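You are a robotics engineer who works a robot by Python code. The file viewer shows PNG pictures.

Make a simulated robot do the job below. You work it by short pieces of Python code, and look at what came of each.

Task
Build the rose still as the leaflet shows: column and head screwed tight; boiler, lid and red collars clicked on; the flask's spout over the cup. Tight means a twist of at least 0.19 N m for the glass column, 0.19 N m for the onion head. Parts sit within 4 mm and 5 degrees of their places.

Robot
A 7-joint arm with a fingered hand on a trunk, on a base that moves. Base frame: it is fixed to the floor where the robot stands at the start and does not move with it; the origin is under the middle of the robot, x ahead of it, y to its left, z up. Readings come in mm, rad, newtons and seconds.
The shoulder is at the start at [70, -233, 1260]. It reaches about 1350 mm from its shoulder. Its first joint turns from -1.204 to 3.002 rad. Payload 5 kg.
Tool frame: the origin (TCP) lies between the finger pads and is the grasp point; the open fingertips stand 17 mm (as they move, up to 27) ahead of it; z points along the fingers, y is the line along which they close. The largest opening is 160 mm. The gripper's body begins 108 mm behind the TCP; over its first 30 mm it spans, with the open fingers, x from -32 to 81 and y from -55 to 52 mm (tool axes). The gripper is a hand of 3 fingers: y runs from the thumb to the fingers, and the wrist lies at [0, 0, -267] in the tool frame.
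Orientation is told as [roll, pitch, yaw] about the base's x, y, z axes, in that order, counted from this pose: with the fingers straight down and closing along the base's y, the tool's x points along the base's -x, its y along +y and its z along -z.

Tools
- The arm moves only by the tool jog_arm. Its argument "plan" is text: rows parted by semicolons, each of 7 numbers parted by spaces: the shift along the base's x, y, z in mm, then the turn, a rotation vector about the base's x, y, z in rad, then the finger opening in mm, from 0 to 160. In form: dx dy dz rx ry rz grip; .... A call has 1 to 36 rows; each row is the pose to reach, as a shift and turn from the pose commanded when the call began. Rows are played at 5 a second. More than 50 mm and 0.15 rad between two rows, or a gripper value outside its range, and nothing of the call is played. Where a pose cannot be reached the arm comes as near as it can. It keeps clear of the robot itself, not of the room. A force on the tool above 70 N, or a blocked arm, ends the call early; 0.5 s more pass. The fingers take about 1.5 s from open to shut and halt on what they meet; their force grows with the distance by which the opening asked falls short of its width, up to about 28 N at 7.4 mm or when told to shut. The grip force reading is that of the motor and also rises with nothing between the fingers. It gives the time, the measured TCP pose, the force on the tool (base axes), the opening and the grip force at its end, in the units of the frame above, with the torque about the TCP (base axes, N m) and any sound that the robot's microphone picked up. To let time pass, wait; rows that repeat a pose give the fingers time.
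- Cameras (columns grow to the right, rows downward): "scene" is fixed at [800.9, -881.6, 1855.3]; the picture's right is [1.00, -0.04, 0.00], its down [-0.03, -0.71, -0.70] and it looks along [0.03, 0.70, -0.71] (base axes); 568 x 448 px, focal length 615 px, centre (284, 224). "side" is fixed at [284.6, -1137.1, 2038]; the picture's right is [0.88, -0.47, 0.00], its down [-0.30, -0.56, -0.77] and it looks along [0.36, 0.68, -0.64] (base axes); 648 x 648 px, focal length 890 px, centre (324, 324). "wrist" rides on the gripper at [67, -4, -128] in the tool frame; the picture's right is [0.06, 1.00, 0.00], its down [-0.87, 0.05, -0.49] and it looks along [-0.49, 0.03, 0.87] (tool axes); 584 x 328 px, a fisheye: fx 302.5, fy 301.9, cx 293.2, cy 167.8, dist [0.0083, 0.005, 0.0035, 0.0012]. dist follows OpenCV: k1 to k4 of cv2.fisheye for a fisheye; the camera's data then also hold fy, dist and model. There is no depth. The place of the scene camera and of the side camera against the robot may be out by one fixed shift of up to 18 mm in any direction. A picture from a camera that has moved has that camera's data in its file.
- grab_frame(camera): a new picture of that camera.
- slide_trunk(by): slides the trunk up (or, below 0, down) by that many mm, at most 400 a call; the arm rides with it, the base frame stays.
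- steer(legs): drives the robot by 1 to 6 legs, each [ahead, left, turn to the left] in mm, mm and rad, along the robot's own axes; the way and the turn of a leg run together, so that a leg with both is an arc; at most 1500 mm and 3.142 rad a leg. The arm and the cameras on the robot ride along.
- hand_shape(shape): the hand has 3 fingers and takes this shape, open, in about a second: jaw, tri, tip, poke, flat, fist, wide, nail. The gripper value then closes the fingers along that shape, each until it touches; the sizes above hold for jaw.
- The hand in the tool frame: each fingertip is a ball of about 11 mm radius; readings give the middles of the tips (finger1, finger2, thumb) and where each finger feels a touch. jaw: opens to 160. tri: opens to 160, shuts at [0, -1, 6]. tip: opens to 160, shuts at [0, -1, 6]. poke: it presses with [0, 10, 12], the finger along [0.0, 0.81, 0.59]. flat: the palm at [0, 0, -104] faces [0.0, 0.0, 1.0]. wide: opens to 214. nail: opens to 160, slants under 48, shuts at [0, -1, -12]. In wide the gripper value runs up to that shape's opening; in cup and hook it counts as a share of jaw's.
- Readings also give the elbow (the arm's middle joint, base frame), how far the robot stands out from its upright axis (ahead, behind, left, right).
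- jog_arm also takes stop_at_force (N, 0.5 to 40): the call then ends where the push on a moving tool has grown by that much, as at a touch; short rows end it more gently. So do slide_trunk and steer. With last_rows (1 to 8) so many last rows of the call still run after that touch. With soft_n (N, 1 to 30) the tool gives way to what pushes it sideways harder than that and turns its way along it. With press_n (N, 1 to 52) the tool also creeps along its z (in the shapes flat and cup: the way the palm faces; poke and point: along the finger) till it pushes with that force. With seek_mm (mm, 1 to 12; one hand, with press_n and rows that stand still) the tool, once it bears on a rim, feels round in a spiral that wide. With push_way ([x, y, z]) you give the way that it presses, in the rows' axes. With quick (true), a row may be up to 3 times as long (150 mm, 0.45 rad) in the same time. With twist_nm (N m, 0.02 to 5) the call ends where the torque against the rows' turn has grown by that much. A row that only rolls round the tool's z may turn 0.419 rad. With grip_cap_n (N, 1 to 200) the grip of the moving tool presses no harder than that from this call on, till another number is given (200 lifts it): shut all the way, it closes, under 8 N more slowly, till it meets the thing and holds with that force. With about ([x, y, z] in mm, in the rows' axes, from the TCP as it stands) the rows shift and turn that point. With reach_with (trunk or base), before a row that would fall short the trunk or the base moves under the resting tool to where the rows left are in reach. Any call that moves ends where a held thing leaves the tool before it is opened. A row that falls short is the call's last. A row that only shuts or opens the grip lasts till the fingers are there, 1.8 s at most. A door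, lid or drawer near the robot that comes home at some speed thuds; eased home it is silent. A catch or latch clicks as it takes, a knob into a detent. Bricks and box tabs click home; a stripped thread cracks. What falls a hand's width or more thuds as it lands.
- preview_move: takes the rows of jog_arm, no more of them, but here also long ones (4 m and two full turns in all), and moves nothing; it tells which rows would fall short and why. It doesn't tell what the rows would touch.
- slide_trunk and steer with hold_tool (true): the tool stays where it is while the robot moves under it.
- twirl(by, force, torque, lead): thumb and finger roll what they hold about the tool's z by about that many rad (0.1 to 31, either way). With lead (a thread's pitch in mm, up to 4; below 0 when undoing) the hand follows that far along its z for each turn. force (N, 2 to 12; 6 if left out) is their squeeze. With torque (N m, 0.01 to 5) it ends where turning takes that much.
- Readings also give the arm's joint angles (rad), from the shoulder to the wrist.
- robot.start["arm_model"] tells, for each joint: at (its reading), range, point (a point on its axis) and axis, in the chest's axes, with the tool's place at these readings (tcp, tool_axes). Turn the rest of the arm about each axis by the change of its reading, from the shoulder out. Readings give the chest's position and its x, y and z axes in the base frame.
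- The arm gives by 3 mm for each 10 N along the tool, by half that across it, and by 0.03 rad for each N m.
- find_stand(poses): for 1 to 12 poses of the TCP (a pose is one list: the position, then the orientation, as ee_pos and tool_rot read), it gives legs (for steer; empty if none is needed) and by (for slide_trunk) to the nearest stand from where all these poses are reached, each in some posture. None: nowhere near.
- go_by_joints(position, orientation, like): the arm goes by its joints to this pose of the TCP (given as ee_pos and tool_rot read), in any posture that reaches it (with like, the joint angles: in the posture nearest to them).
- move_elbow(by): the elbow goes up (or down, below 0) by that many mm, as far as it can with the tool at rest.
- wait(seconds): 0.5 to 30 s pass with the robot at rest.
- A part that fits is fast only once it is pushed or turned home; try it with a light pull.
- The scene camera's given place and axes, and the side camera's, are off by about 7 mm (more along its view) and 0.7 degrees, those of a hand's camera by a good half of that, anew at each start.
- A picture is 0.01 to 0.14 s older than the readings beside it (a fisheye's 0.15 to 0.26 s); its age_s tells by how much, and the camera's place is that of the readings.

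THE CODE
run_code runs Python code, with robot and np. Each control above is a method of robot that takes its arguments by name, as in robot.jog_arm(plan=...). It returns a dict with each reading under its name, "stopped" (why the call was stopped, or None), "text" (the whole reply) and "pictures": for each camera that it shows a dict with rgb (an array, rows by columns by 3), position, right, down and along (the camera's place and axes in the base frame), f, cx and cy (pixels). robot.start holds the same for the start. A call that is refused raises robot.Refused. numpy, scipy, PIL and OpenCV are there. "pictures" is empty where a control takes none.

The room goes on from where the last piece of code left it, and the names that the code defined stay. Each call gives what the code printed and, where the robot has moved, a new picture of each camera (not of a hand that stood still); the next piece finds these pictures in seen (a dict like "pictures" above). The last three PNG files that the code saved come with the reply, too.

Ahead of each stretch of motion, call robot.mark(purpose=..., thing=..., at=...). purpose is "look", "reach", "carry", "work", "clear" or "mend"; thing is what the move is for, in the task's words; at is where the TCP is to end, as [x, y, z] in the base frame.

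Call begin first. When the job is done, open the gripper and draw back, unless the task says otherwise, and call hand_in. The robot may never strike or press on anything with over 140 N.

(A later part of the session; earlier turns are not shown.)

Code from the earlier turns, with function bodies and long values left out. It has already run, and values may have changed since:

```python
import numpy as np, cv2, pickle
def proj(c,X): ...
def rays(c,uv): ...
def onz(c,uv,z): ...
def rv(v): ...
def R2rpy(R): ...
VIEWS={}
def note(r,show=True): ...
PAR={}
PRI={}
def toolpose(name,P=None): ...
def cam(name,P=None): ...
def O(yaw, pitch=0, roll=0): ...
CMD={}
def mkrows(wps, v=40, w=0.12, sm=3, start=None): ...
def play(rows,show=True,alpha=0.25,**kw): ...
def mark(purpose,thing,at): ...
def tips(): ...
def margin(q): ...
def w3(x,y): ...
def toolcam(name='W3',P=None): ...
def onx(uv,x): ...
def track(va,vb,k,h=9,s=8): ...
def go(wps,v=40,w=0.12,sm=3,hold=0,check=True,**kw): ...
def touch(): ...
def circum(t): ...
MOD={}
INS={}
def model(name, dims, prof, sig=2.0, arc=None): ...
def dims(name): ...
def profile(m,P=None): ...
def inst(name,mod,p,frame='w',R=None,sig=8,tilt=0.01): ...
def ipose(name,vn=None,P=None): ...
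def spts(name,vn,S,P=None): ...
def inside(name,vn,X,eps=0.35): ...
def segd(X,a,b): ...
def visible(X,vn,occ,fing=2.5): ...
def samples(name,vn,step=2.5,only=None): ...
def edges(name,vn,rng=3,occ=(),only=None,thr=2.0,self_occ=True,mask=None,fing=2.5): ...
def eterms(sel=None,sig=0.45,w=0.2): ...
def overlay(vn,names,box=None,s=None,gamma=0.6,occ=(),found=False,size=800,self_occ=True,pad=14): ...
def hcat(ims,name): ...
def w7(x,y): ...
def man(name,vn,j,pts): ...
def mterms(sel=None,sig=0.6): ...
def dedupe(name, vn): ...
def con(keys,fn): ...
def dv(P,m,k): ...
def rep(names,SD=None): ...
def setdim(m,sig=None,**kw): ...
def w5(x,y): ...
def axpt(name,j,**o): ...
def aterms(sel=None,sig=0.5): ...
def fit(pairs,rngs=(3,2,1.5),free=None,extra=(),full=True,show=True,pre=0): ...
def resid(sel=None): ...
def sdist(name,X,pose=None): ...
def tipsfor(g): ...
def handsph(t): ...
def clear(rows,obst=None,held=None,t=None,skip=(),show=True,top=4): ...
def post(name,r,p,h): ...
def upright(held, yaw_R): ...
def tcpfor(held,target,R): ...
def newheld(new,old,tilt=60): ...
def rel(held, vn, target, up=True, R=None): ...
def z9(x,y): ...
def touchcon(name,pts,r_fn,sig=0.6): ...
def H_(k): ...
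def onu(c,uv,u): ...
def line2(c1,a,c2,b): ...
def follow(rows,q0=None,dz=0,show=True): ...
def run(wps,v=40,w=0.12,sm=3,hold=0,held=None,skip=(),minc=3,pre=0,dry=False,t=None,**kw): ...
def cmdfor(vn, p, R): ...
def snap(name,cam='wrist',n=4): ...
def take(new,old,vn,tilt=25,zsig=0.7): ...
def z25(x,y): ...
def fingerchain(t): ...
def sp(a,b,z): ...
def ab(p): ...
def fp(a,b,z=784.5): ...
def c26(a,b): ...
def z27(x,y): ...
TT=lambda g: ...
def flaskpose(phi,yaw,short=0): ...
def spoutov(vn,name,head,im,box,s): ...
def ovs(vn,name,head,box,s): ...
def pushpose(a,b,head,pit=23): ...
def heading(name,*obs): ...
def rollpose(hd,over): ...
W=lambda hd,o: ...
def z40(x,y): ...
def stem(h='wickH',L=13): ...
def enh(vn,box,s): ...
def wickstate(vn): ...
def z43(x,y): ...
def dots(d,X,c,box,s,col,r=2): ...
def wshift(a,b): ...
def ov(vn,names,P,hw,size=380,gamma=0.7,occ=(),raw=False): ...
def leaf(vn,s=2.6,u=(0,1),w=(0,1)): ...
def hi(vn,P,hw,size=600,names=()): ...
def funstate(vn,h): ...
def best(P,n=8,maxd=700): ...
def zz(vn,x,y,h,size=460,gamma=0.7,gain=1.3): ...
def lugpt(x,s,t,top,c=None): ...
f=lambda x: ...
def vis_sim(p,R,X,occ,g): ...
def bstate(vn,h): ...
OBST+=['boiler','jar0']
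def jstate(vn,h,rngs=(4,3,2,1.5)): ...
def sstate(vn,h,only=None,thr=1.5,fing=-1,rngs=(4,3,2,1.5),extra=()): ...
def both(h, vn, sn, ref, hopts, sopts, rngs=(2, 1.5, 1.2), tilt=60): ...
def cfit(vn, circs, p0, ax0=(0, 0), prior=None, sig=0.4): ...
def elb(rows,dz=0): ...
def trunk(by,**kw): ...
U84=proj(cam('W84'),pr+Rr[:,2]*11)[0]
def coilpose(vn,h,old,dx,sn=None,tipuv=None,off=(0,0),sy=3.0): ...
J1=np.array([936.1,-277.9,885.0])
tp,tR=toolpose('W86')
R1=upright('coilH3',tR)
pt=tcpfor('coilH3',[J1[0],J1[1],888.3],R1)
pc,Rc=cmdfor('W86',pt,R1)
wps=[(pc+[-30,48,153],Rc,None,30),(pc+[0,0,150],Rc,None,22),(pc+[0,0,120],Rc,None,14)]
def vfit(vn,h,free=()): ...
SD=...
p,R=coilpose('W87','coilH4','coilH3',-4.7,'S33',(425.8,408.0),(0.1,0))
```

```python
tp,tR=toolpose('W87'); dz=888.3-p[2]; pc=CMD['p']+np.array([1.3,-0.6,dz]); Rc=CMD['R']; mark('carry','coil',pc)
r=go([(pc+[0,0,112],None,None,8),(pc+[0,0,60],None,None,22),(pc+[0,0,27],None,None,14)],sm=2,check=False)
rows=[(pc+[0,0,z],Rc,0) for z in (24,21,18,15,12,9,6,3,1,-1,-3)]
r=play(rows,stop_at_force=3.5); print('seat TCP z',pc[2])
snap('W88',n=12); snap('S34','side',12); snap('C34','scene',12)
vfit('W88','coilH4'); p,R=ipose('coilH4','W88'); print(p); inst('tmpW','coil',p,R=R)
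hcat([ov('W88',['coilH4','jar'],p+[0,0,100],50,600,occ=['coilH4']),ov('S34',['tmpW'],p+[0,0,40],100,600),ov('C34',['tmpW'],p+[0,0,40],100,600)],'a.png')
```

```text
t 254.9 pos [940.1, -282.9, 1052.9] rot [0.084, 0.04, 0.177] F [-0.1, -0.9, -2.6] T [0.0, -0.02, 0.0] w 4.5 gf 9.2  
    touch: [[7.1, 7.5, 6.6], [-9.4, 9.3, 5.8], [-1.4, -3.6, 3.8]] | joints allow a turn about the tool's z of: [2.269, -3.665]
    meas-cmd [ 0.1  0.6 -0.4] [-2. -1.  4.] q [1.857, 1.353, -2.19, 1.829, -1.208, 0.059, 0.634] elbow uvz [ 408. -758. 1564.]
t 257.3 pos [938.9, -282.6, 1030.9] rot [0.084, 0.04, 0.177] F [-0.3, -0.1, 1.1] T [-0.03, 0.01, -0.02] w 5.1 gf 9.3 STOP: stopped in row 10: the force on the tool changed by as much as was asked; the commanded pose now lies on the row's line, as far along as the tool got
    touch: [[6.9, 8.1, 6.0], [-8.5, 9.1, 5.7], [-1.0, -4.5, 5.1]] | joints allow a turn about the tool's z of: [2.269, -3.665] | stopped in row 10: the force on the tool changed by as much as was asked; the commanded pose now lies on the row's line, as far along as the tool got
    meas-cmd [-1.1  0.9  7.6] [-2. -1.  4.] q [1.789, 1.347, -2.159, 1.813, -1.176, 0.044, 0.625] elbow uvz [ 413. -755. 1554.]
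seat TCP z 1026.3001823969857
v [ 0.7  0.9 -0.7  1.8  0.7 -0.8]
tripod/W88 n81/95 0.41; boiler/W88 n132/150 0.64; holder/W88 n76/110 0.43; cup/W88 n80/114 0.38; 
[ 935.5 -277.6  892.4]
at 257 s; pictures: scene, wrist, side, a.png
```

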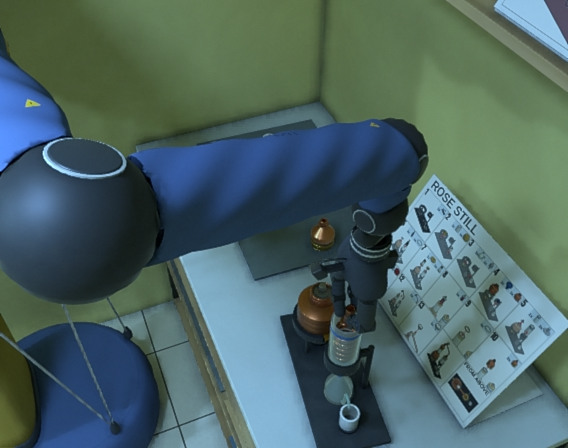

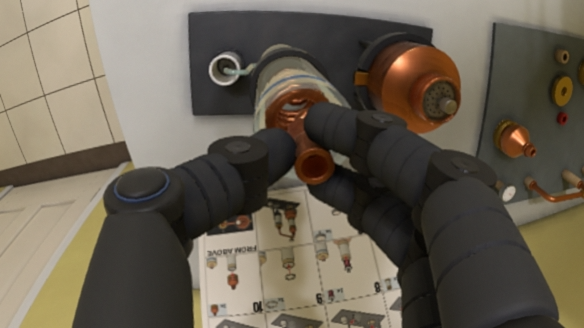

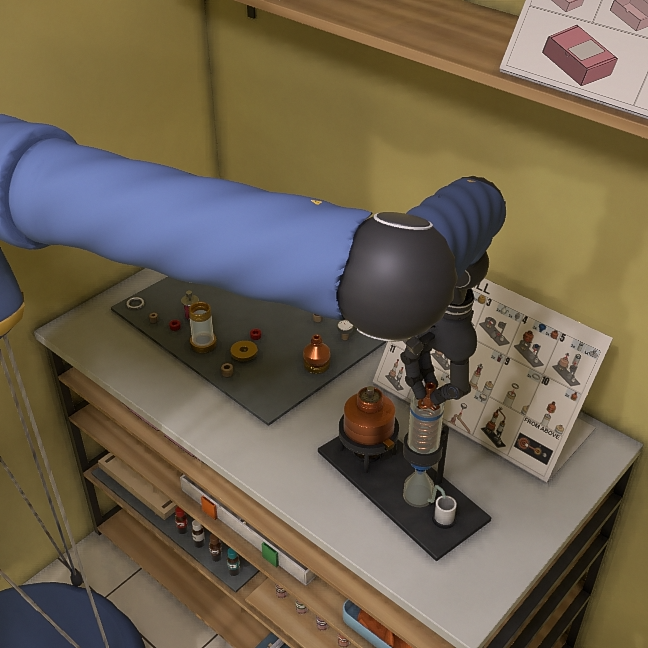

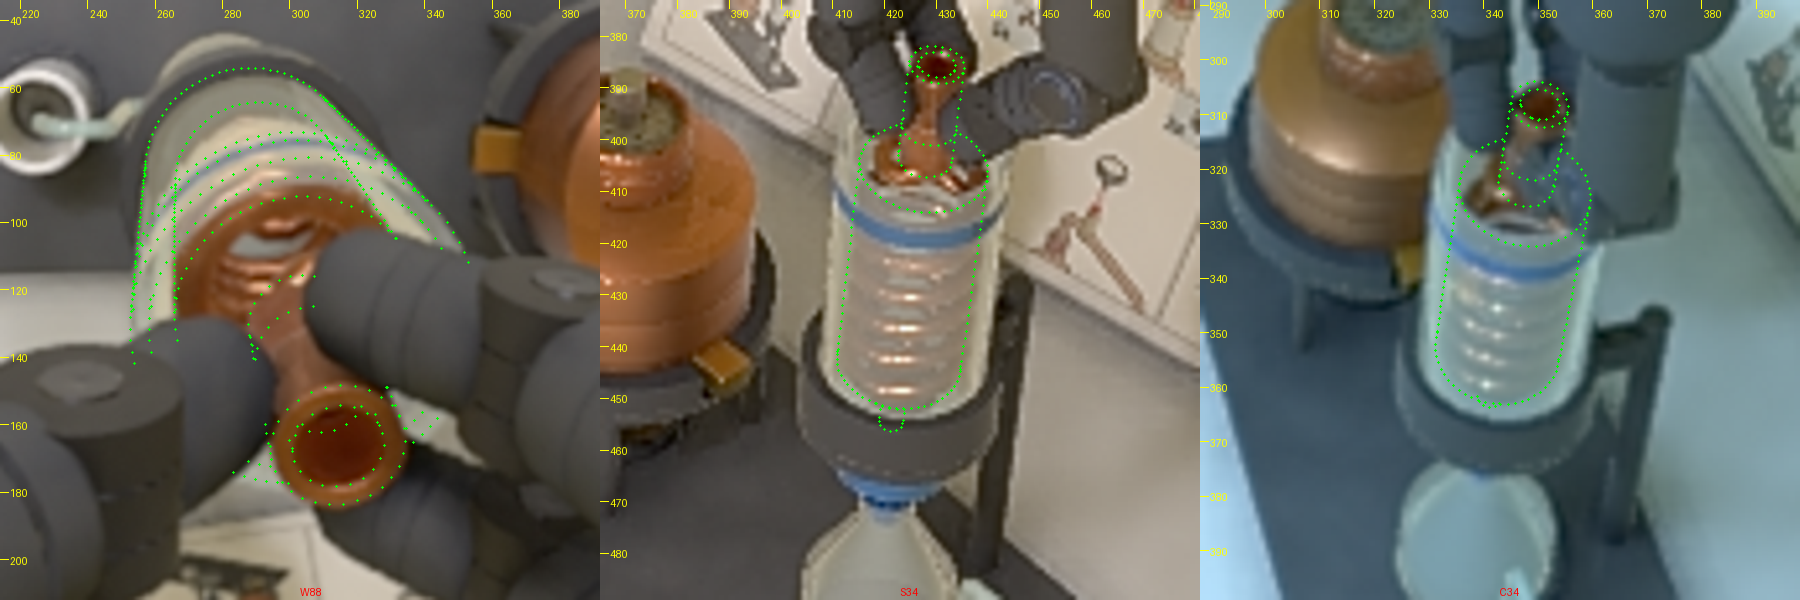

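```python
p0=CMD['p'].copy(); Rc=CMD['R']; yv=Rc[:,1].copy(); yv[2]=0; sh=np.array([-1.8,0,0])
mark('clear','coil',p0+[0,0,-4])
r=play([(p0+sh*0.6-0.5*yv+[0,0,-0.5],Rc,8),(p0+sh-1.5*yv+[0,0,-2.5],Rc,11.5),(p0+sh-2*yv+[0,0,-4],Rc,15),(p0+sh-2*yv+[0,0,-4.5],Rc,22),(p0+sh-1*yv+[0,0,-3],Rc,34),(p0+sh+[0,0,0],Rc,40)]+[(p0+sh+[0,0,4],Rc,40)]*3)
snap('W89',n=12); snap('S35','side',12); snap('C35','scene',12); vfit('W89','coil1')
inst('coil','coil',[936.3,-278.4,891],sig=[0.7,0.7,3],tilt=30); OBST.append('coil')
SD=fit([('coil','W89',dict(thr=1.2,only=[10,11],fing=0)),('jar','W89',dict(thr=1.0,only=[2,3,4,5],occ=['coil'],fing=1))],rngs=(5,3,2,1.5),full=False,free=['i:coil','i:jar']); rep(['coil','jar'],SD)
hcat([ov('W89',['coil','jar'],ipose('coil')[0]+[0,0,120],50,600,occ=['coil']),ov('S35',['coil'],p+[0,0,60],100,600),ov('C35',['coil'],p+[0,0,60],100,600)],'a.png')
```

```text
t 259.5 pos [938.7, -283.2, 1034.0] rot [0.084, 0.04, 0.177] F [-0.3, 0.4, 0.0] T [0.01, -0.03, 0.0] w 40.8 gf 0.1  
    mean force: [-0.09, 0.14, 0.5] | joints allow a turn about the tool's z of: [2.269, -3.665]
    meas-cmd [ 1.6 -0.6 -0.9] [0. 0. 0.] q [1.791, 1.354, -2.15, 1.82, -1.185, 0.042, 0.625] elbow uvz [ 409. -755. 1553.]
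v [ 0.6  1.3 -0.1  2.2  0.1 -0.7]
tripod/W89 n76/88 0.42; boiler/W89 n102/113 0.55; holder/W89 n78/110 0.48; cup/W89 n85/115 0.34; 
rms 1.07 n 176 it 3
coil [ 936.3 -278.4  891.1   -5.4    7.9] [0.7 0.7 1.1 5.  5.6] {'L': 18.0, 'rs': 4.0, 'rf': 11.0, 'hf': 3.0, 'r': 20.7, 'z1': 11.0, 'z2': 102.0, 'rt': 8.7, 'H': 147.2, 'ri': 5.9, 'zr': 120.0}
jar [ 936.8 -278.   886.2   -2.4    1.8] [0.7 0.7 0.4 6.2 5.8] {'r': 27.6, 'H': 119.9, 'ri': 24.7, 'b1': 98.0, 'b2': 105.6, 't': 3.0, 'rh': 5.0}
at 260 s; pictures: scene, wrist, side, a.png
```

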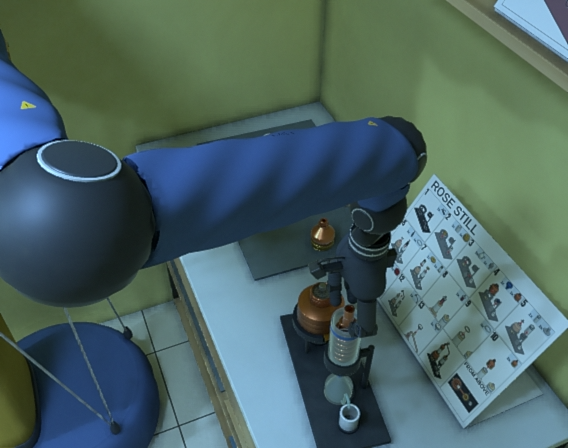

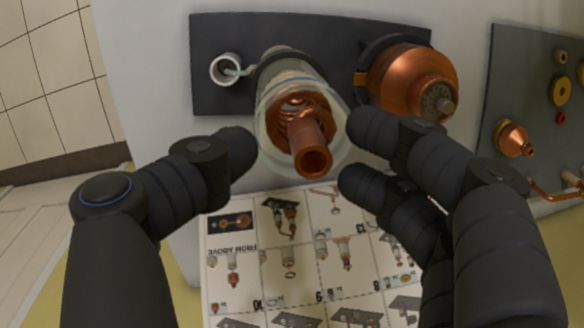

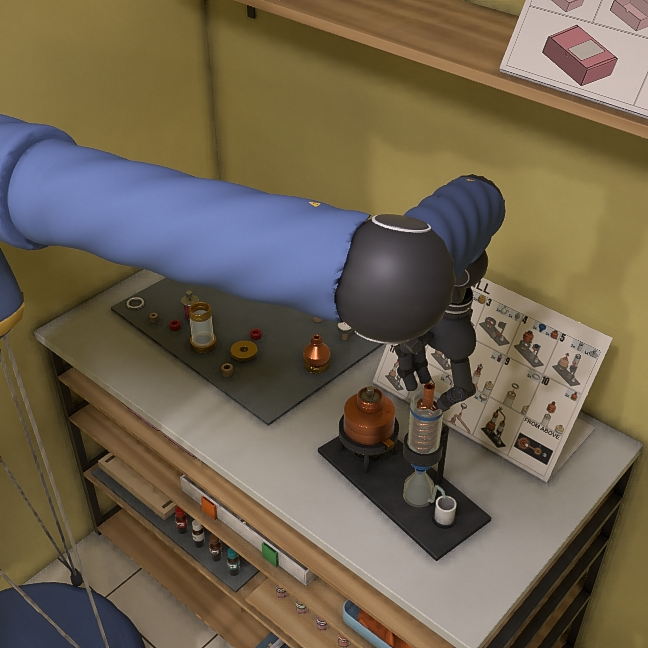

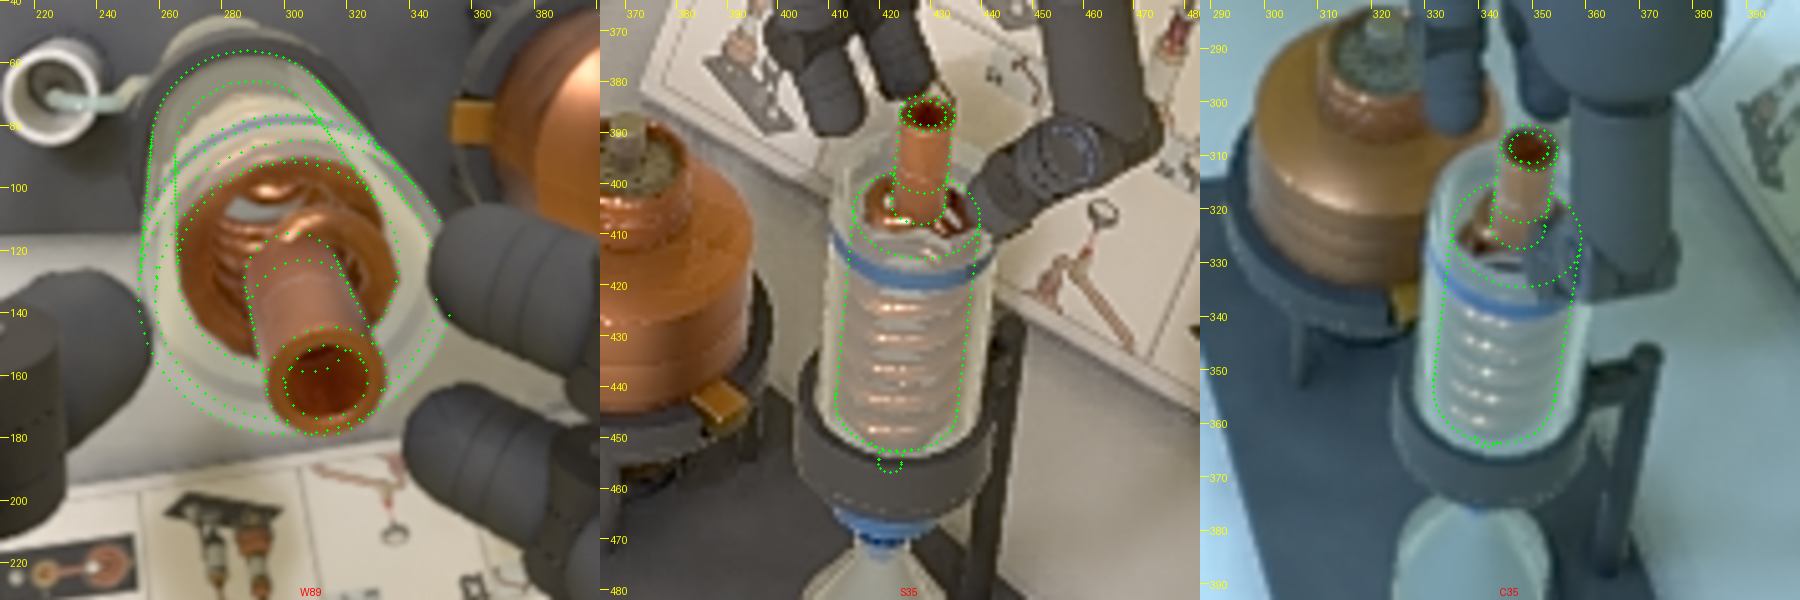

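```python
rep(['ring1','ring2','col1','col2']); print(profile(INS['ring2']['mod']).round(1).tolist())
G2=PAR['i:ring2'][:3].copy(); Rg=O(20)
p0=CMD['p'].copy(); mark('clear','coil',p0+[0,0,30])
wps=[(p0+[-3,3,30],None,44,18),(np.array([880,-150,1060.]),None,50),(np.array([815,300,940.]),Rg,60),(G2+[0,-15,125],Rg,60),(G2+[0,0,100],Rg,60,25)]
mark('reach','gasket',G2+[0,0,15])
r=run(wps,skip=('coil',),minc=3,grip_cap_n=200)
r=note(robot.hand_shape(shape='nail')); CMD['g']=160; print(r['fingertips'])
r=go([(G2+[0,0,45],Rg,46,14)],hold=5,check=False); print(r['fingertips'])
snap('W90',n=12); snap('S36','side',12)
hcat([zz('W90',300,150,110,900,gamma=0.6),ov('S36',[],G2+[0,0,50],70,900,gamma=0.6)],'a.png')
```

```text
ring1 [665.4 516.3 761.2  -0.    0. ]  {'r': 19.8, 'h': 4.5, 'ri': 15.4}
ring2 [822.9 549.2 761.2  -0.   -0. ]  {'r': 19.9, 'h': 3.9, 'ri': 15.5}
col1 [716.9 393.1 761.1   0.    0. ]  {'r': 12.4, 'h': 11.0, 'ri': 6.5}
col2 [864.9 277.8 761.2   0.   -0. ]  {'r': 12.4, 'h': 11.0, 'ri': 6.5}
[[15.5, 0.0], [19.9, 0.0], [19.9, 3.9], [15.5, 3.9], [15.5, 0.0]]
clear: [('jar', (11.4, 'thc', 0)), ('wallL', (50.7, 'f1a', 26)), ('o_column', (59.3, 'f1c', 18)), ('o_basket', (71.6, 'f1c', 20))]
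joint margin (0.2, 5, 2) err 0.0 q [ 1.3 -0.1 -1.9  1.  -1.2 -0.1  1.2] shelf (62, 20)
t 265.3 pos [823.2, 547.5, 862.9] rot [-0.003, 0.005, 0.35] F [0.5, 0.5, -0.4] T [0.0, 0.03, -0.03] w 60.0 gf 0.1  
    joints allow a turn about the tool's z of: [1.92, -4.538]
    meas-cmd [ 0.3 -1.7  1.7] [-5.  4.  1.] q [1.381, -0.112, -2.03, 1.101, -1.101, 0.017, 1.265] elbow uvz [ 800. -120. 1422.]
t 266.2 pos [823.3, 547.2, 863.2] rot [-0.002, -0.001, 0.351] F [0.0, -0.2, 0.4] T [-0.01, 0.03, 0.0] w 159.3 gf 0.0  
[[14.6, 88.2, 6.5], [-15.2, 88.1, 6.9], [-0.9, -90.6, 5.9]]
t 268.9 pos [822.4, 547.9, 807.5] rot [-0.002, -0.001, 0.351] F [0.4, 0.6, 0.0] T [-0.02, 0.0, 0.0] w 47.5 gf 0.1  
    mean force: [-0.06, -0.04, -0.07] | joints allow a turn about the tool's z of: [2.618, -4.538]
    meas-cmd [-0.5 -1.3  1.3] [-2. -2.  2.] q [1.307, -0.143, -2.058, 0.997, -1.058, 0.005, 1.211] elbow uvz [ 790. -103. 1380.]
[[14.5, 32.8, -12.4], [-15.5, 33.2, -12.5], [-0.3, -35.0, -10.4]]
at 269 s; pictures: scene, wrist, side, a.png
```

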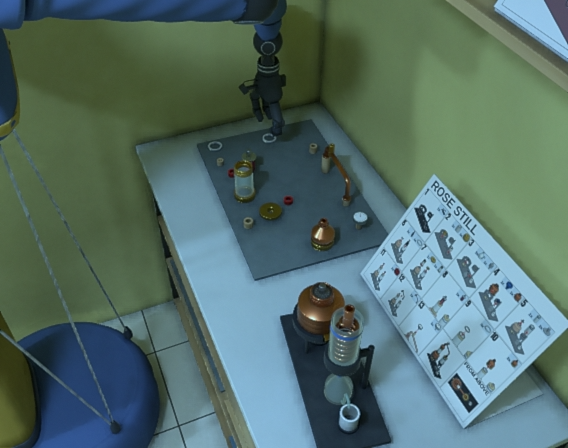

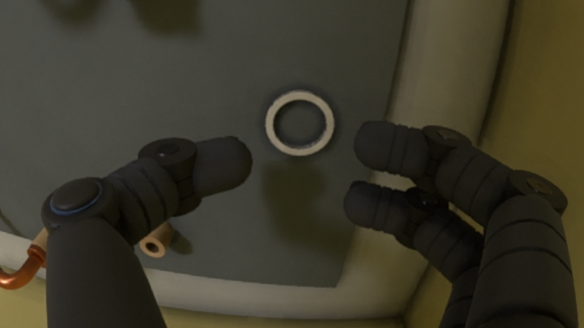

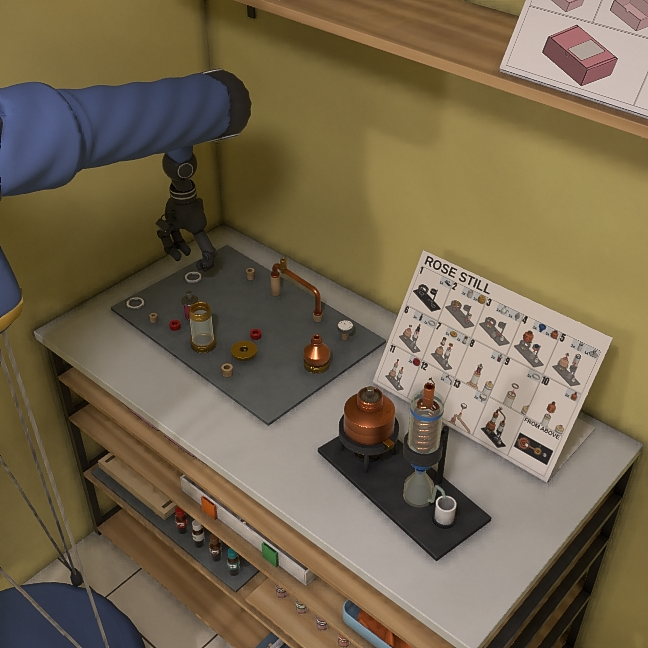

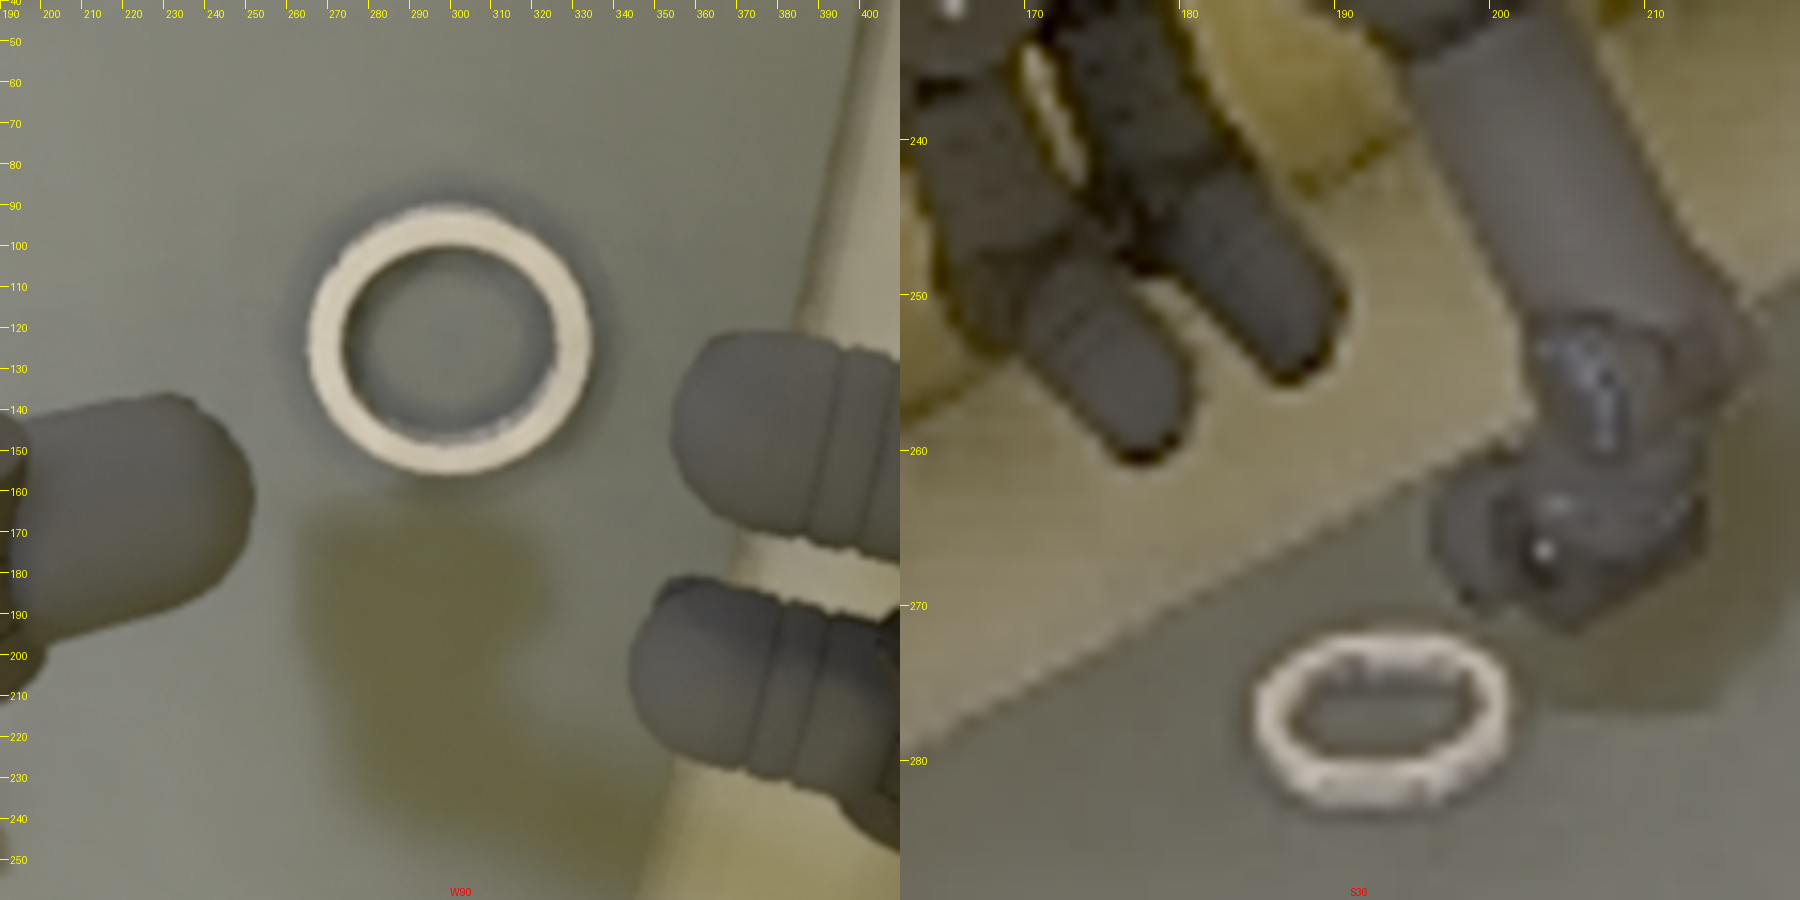

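```python
SD=fit([('ring2','W90',dict(thr=2))],rngs=(3,2,1.5),full=False,free=['v:W90']); print(PAR['v:W90']); resid(lambda a,b:b=='W90')
tp,tR=toolpose('W90'); c=cam('W90'); o=tR.T@(c['position']-tp)
for nm,uv,x0 in (('thumb',(233,136.5),0),('f2',(357,181),-15),('f1',(364,121.5),15)):
    d=tR.T@rays(c,np.array(uv,float))[0]
    print(nm,[(w_,(o+d*((x0+w_-o[0])/d[0]))[1:].round(1).tolist()) for w_ in (4,6,8,10)])
hcat([hi('W90',tp+tR@[0,-35,-5],22,600),hi('W90',tp+tR@[-15,33,-5],22,600),hi('W90',tp+tR@[15,33,-5],22,600)],'a.png')
```

```text
rms 0.46 n 154 it 1
[-0.3  0.7 -0.7  0.1  0.1 -0. ]
ring2/W90 n154/239 0.21; 
thumb [(4, [-33.0, 11.3]), (6, [-32.2, 6.9]), (8, [-31.4, 2.5]), (10, [-30.5, -1.9])]
f2 [(4, [28.3, 0.6]), (6, [27.4, -2.6]), (8, [26.4, -5.9]), (10, [25.5, -9.1])]
f1 [(4, [27.1, 2.9]), (6, [25.6, -2.5]), (8, [24.0, -8.0]), (10, [22.5, -13.4])]
at 269 s; pictures: a.png
```

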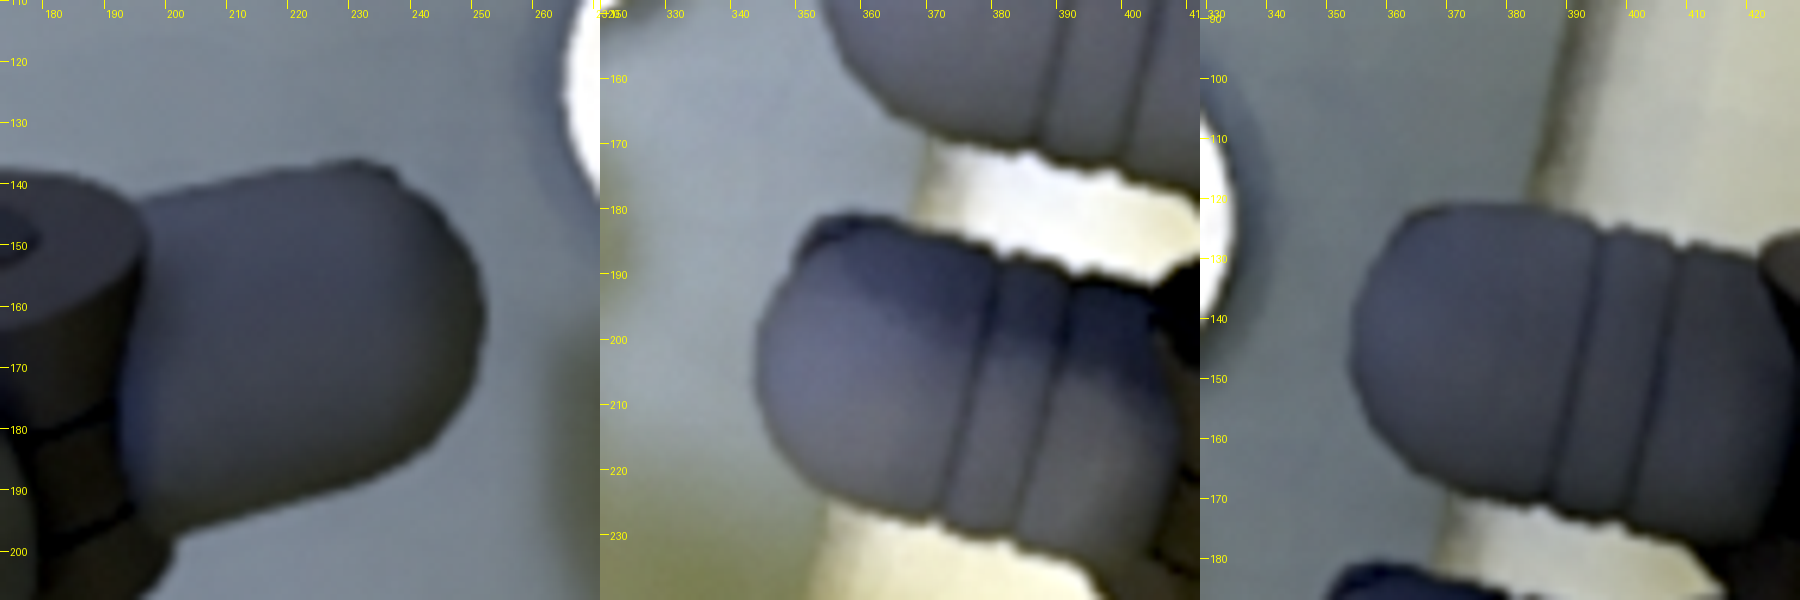

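```python
Rg2=O(20)@rv([0.025,0,0]); pg=G2+[0,0,0.5]-Rg2@[0,-0.5,0]; pc,Rc=cmdfor('W90',pg,Rg2); mark('reach','gasket',pg)
r=go([(pc+[0,0,7],Rc,40,16)],sm=2,check=False)
r=play([(pc+[0,0,z],Rc,40) for z in (4,2,0.5,-1,-2,-3,-4)],stop_at_force=3); print(r['fingertips'],pg)
snap('W91',n=12)
SD=fit([('ring2','W91',dict(thr=2,fing=0))],rngs=(3,2,1.5),full=False,free=['v:W91']); tp,tR=toolpose('W91'); print('ring in tool',tR.T@(G2-tp),tp)
zz('W91',305,165,90,800,gamma=0.6).save('a.png')
```

```text
t 270.1 pos [825.3, 549.2, 767.9] rot [-0.02, -0.001, 0.349] F [0.0, -0.4, 0.5] T [0.0, -0.03, 0.03] w 40.7 gf 0.1  
    joints allow a turn about the tool's z of: [2.967, -4.538]
    meas-cmd [ 2.5 -0.9 -0.7] [3. 1. 1.] q [1.258, -0.19, -2.107, 0.89, -1.03, 0.028, 1.18] elbow uvz [ 772.  -79. 1354.]
t 272.3 pos [823.3, 550.5, 758.9] rot [-0.017, -0.002, 0.35] F [-0.1, -0.2, 2.0] T [0.05, 0.02, 0.03] w 39.7 gf 0.0 STOP: stopped in row 7: the force on the tool changed by as much as was asked; the commanded pose now lies on the row's line, as far along as the tool got
    touch: [[17.4, 24.2, -1.8], [-14.0, 24.0, -0.8], -] | joints allow a turn about the tool's z of: [2.967, -4.538] | stopped in row 7: the force on the tool changed by as much as was asked; the commanded pose now lies on the row's line, as far along as the tool got
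    meas-cmd [0.5 0.4 1.3] [7. 1. 2.] q [1.246, -0.195, -2.11, 0.867, -1.021, 0.028, 1.169] elbow uvz [ 767.  -72. 1349.]
[[15.5, 30.2, -12.6], [-15.0, 30.3, -11.5], [-0.7, -32.0, -12.2]] [822.7 549.7 761.7]
rms 0.69 n 250 it 1
ring in tool [ 0.9 -0.5 -3. ] [823.6 550.  758.2]
at 272 s; pictures: scene, wrist, side, a.png
```

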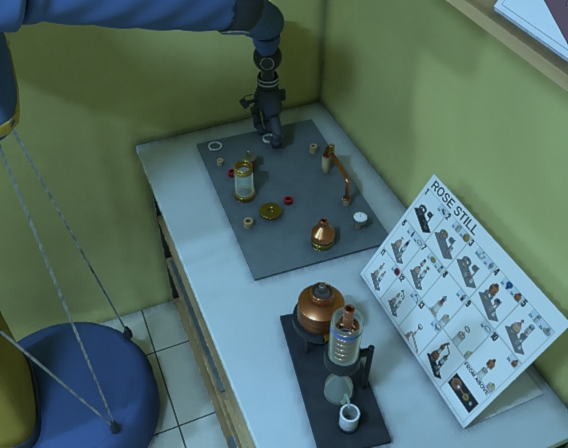

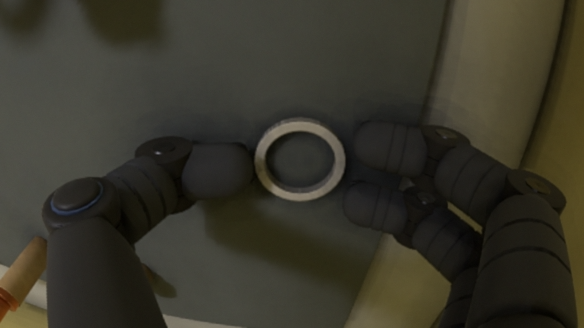

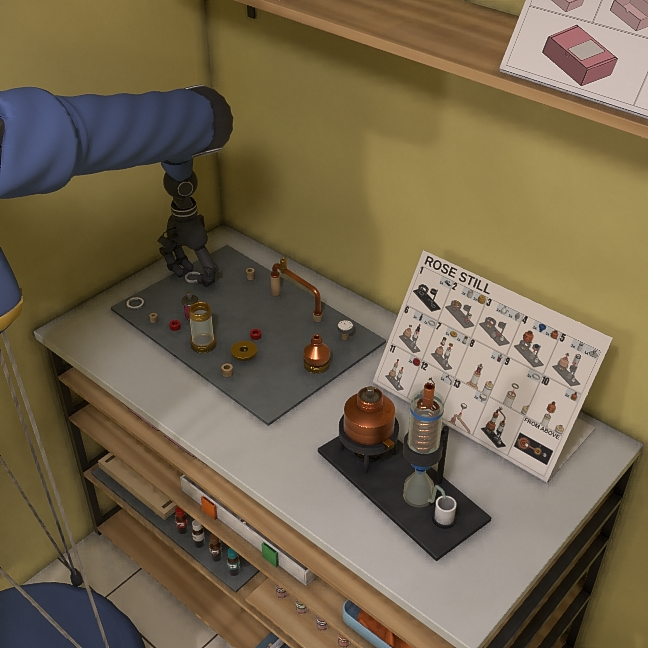

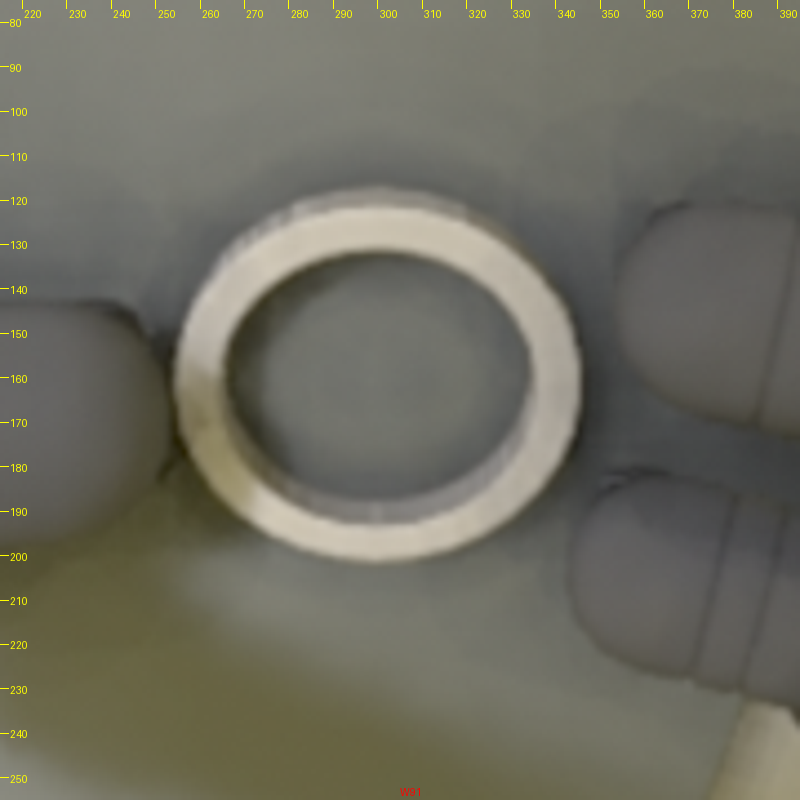

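```python
R1=CMD['R']@rv([-0.022,0,0]); p1=CMD['p']+tR@[0.7,0,0]+[0,0,-0.6]
mark('work','gasket',p1)
r=play([(p1,R1,40)]*3,press_n=3); print(r['fingertips'])
r=play([(CMD['p'],CMD['R'],0)]*4,press_n=3,grip_cap_n=5); print(r['fingertips'])
snap('W92',n=12)
take('gasH','ring2','W92',tilt=60,zsig=1.5)
SD=fit([('gasH','W92',dict(thr=2,fing=-2))],rngs=(4,3,2,1.5),full=False,free=['i:gasH']); rep(['gasH'],SD)
ov('W92',['gasH'],G2,38,800,gamma=0.6).save('a.png')
```

```text
t 273.2 pos [824.1, 549.2, 758.3] rot [0.002, 0.002, 0.349] F [0.6, 0.1, 2.0] T [0.02, 0.03, -0.06] w 40.0 gf 0.1  
    mean force: [0.36, 0.51, 2.11] | touch: [[13.6, 23.8, -0.9], [-18.1, 25.2, -0.8], -] | joints allow a turn about the tool's z of: [2.967, -4.538]
    meas-cmd [ 1.5 -1.1  0. ] [-4.  3. -1.] q [1.244, -0.182, -2.101, 0.883, -1.009, 0.028, 1.166] elbow uvz [ 770.  -83. 1350.]
[[14.5, 31.1, -11.8], [-14.7, 31.5, -12.3], [-0.7, -32.0, -12.2]]
t 274.7 pos [822.8, 550.7, 757.7] rot [0.0, 0.002, 0.349] F [-1.0, -0.2, 2.9] T [-0.01, 0.04, 0.03] w 29.1 gf 5.6  
    mean force: [-0.62, 0.46, 2.63] | touch: [[11.1, 17.6, -1.0], [-10.9, 17.2, -2.2], [0.6, -19.4, -7.3]] | joints allow a turn about the tool's z of: [2.967, -4.538]
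    meas-cmd [-1.3  1.5 -0.6] [-2. -1.  0.] q [1.244, -0.183, -2.103, 0.88, -1.007, 0.028, 1.164] elbow uvz [ 769.  -84. 1349.]
[[14.6, 24.7, -11.9], [-14.9, 24.9, -12.0], [0.1, -27.1, -13.7]]
rms 0.86 n 232 it 3
gasH [ 0.   0.5 -4.2 -3.1  6.9] [0.2 0.1 0.4 9.2 9.1] {'r': 19.9, 'h': 3.9, 'ri': 15.5}
at 275 s; pictures: scene, wrist, side, a.png
```

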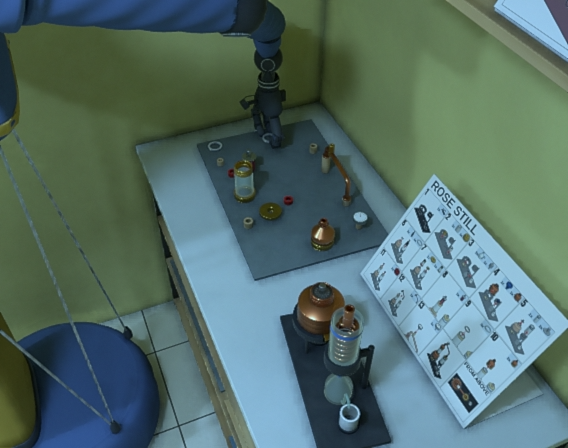

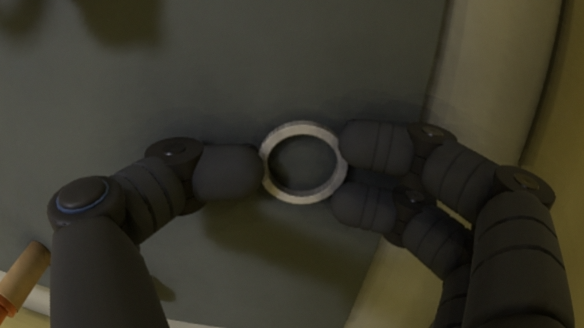

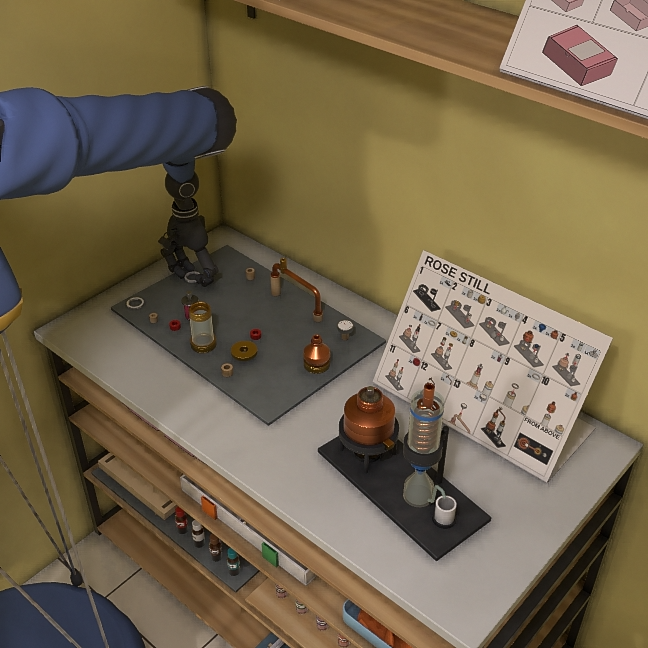

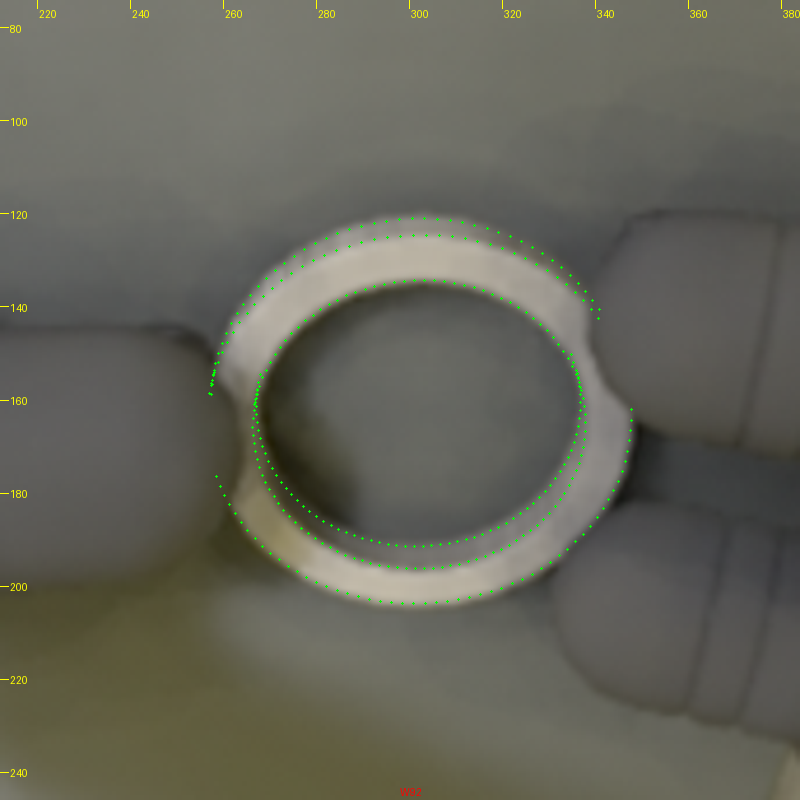

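```python
print(CMD['p'],CMD['R'].round(4))
mark('carry','first gasket',[910,-141,930])
p0=CMD['p'].copy(); R0=CMD['R'].copy()
rows=[(p0+[0,0,d],R0,0) for d in (4,12,20,30,45,65)]
print(mkrows([(p0+[0,0,30],R0,0,8)])[:2])
```

```text
[822.8 550.7 757.7] [[-0.9 -0.3 -0. ]
 [-0.3  0.9 -0. ]
 [ 0.   0.  -1. ]]
[(array([822.8, 550.7, 760.2]), array([[-0.9, -0.3, -0. ],
       [-0.3,  0.9, -0. ],
       [ 0. ,  0. , -1. ]]), np.float64(0.0)), (array([822.8, 550.7, 765.2]), array([[-0.9, -0.3, -0. ],
       [-0.3,  0.9, -0. ],
       [ 0. ,  0. , -1. ]]), np.float64(0.0))]
at 275 s; pictures: none, as the robot has not moved
```

```python
r=go([(p0+[0,0,36],R0,0,8)],check=False)
print(r['text'][-900:])
snap('W93','wrist')
print(tips(),touch())
im=zz('W93',292,200,60,900); 
hcat([im],'a.png')
```

```text
t 276.6 pos [822.2, 549.2, 792.9] rot [0.0, 0.002, 0.349] F [0.8, 0.2, -0.6] T [0.0, 0.01, 0.06] w 28.0 gf 4.6  
    touch: [[8.8, 16.9, -2.2], [-9.1, 18.4, -1.7], [-1.2, -19.3, -4.0]] | joints allow a turn about the tool's z of: [2.793, -4.538]
    meas-cmd [-0.6 -1.5 -0.8] [-0. -0. -0.] q [1.288, -0.152, -2.066, 0.965, -1.044, 0.009, 1.197] elbow uvz [ 781.  -98. 1370.]
clock: 276.6
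ee_pos: [822.2, 549.2, 792.9]
tool_rot: [0.0, 0.002, 0.349]
contact_force: [0.8, 0.2, -0.6]
torque: [0.0, 0.01, 0.06]
gripper_width: 28.0
gripper_force: 4.6
shape: nail
fingertips: [[14.9, 23.5, -11.8], [-15.2, 24.5, -12.2], [0.2, -27.0, -12.8]]
touch: [[8.8, 16.9, -2.2], [-9.1, 18.4, -1.7], [-1.2, -19.3, -4.0]]
joint angles: [1.288, -0.152, -2.066, 0.965, -1.044, 0.009, 1.197]
elbow: [766.1, 181.5, 1370.1]
joints allow a turn about the tool's z of: [2.793, -4.538]
trunk travel left (down, up): [-932.0, 8.0]
robot x, y, heading: [169.4, 85.7, 0.35]
stands out: [837.0, 280.0, 296.0, 313.0]
chest position: [178.0, 85.8, 1540.3]
chest axes: [[0.9378, 0.347, -0.0052], [-0.347, 0.9379, 0.0006], [0.0051, 0.0012, 1.0]]
[[ 14.9  23.5 -11.8]
 [-15.2  24.5 -12.2]
 [  0.2 -27.  -12.8]] ['touch: [[8.8, 16.9, -2.2], [-9.1, 18.4, -1.7], [-1.2, -19.3, -4.0]]']
at 277 s; pictures: scene, wrist, side, a.png
```

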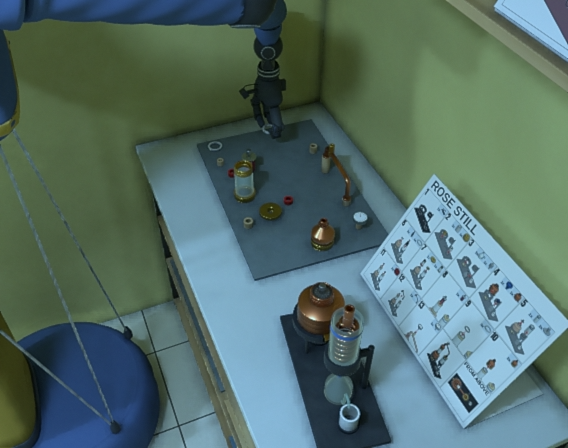

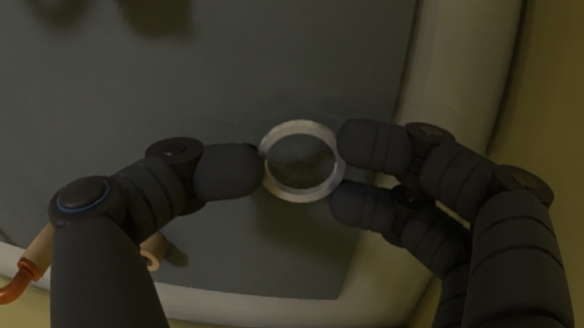

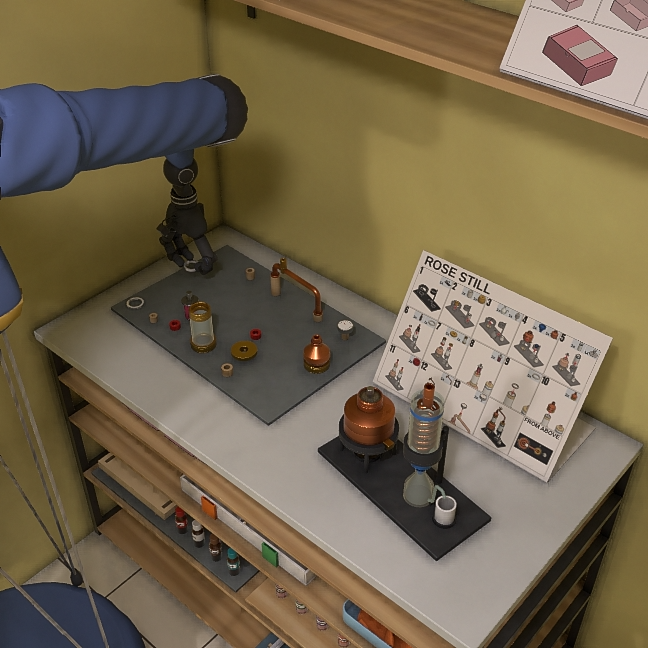

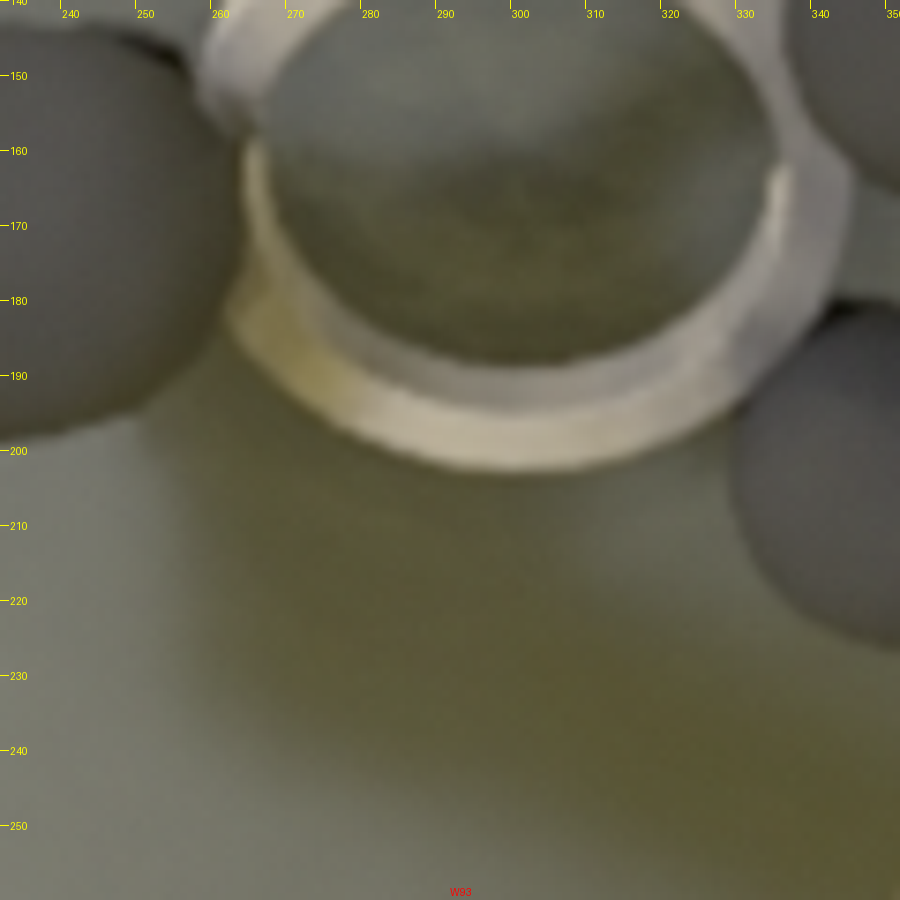

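```python
print(INS['gasH'],PAR['i:gasH'],PRI['i:gasH'])
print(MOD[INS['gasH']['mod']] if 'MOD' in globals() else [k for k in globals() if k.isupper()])
newheld('gasH2','gasH',tilt=100); PRI['i:gasH2'][1][:3]=[3,3,3]
fit([('gasH2','W93',dict(thr=1.5,fing=-1))],rngs=(6,4,3,2,1.5),full=False,free=['i:gasH2'],show=False)
print(PAR['i:gasH2']); resid(lambda a,b:b=='W93')
P,Rq=ipose('gasH2','W93')
hcat([ov('W93',['gasH2'],P,35,900)],'a.png')
```

```text
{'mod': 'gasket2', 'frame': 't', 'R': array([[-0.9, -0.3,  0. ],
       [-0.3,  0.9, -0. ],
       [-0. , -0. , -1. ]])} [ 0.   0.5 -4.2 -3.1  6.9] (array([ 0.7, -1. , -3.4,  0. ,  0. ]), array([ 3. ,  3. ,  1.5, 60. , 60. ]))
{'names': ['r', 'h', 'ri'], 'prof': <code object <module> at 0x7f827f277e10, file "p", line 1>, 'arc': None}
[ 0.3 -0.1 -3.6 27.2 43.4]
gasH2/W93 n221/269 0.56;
at 277 s; pictures: a.png
```

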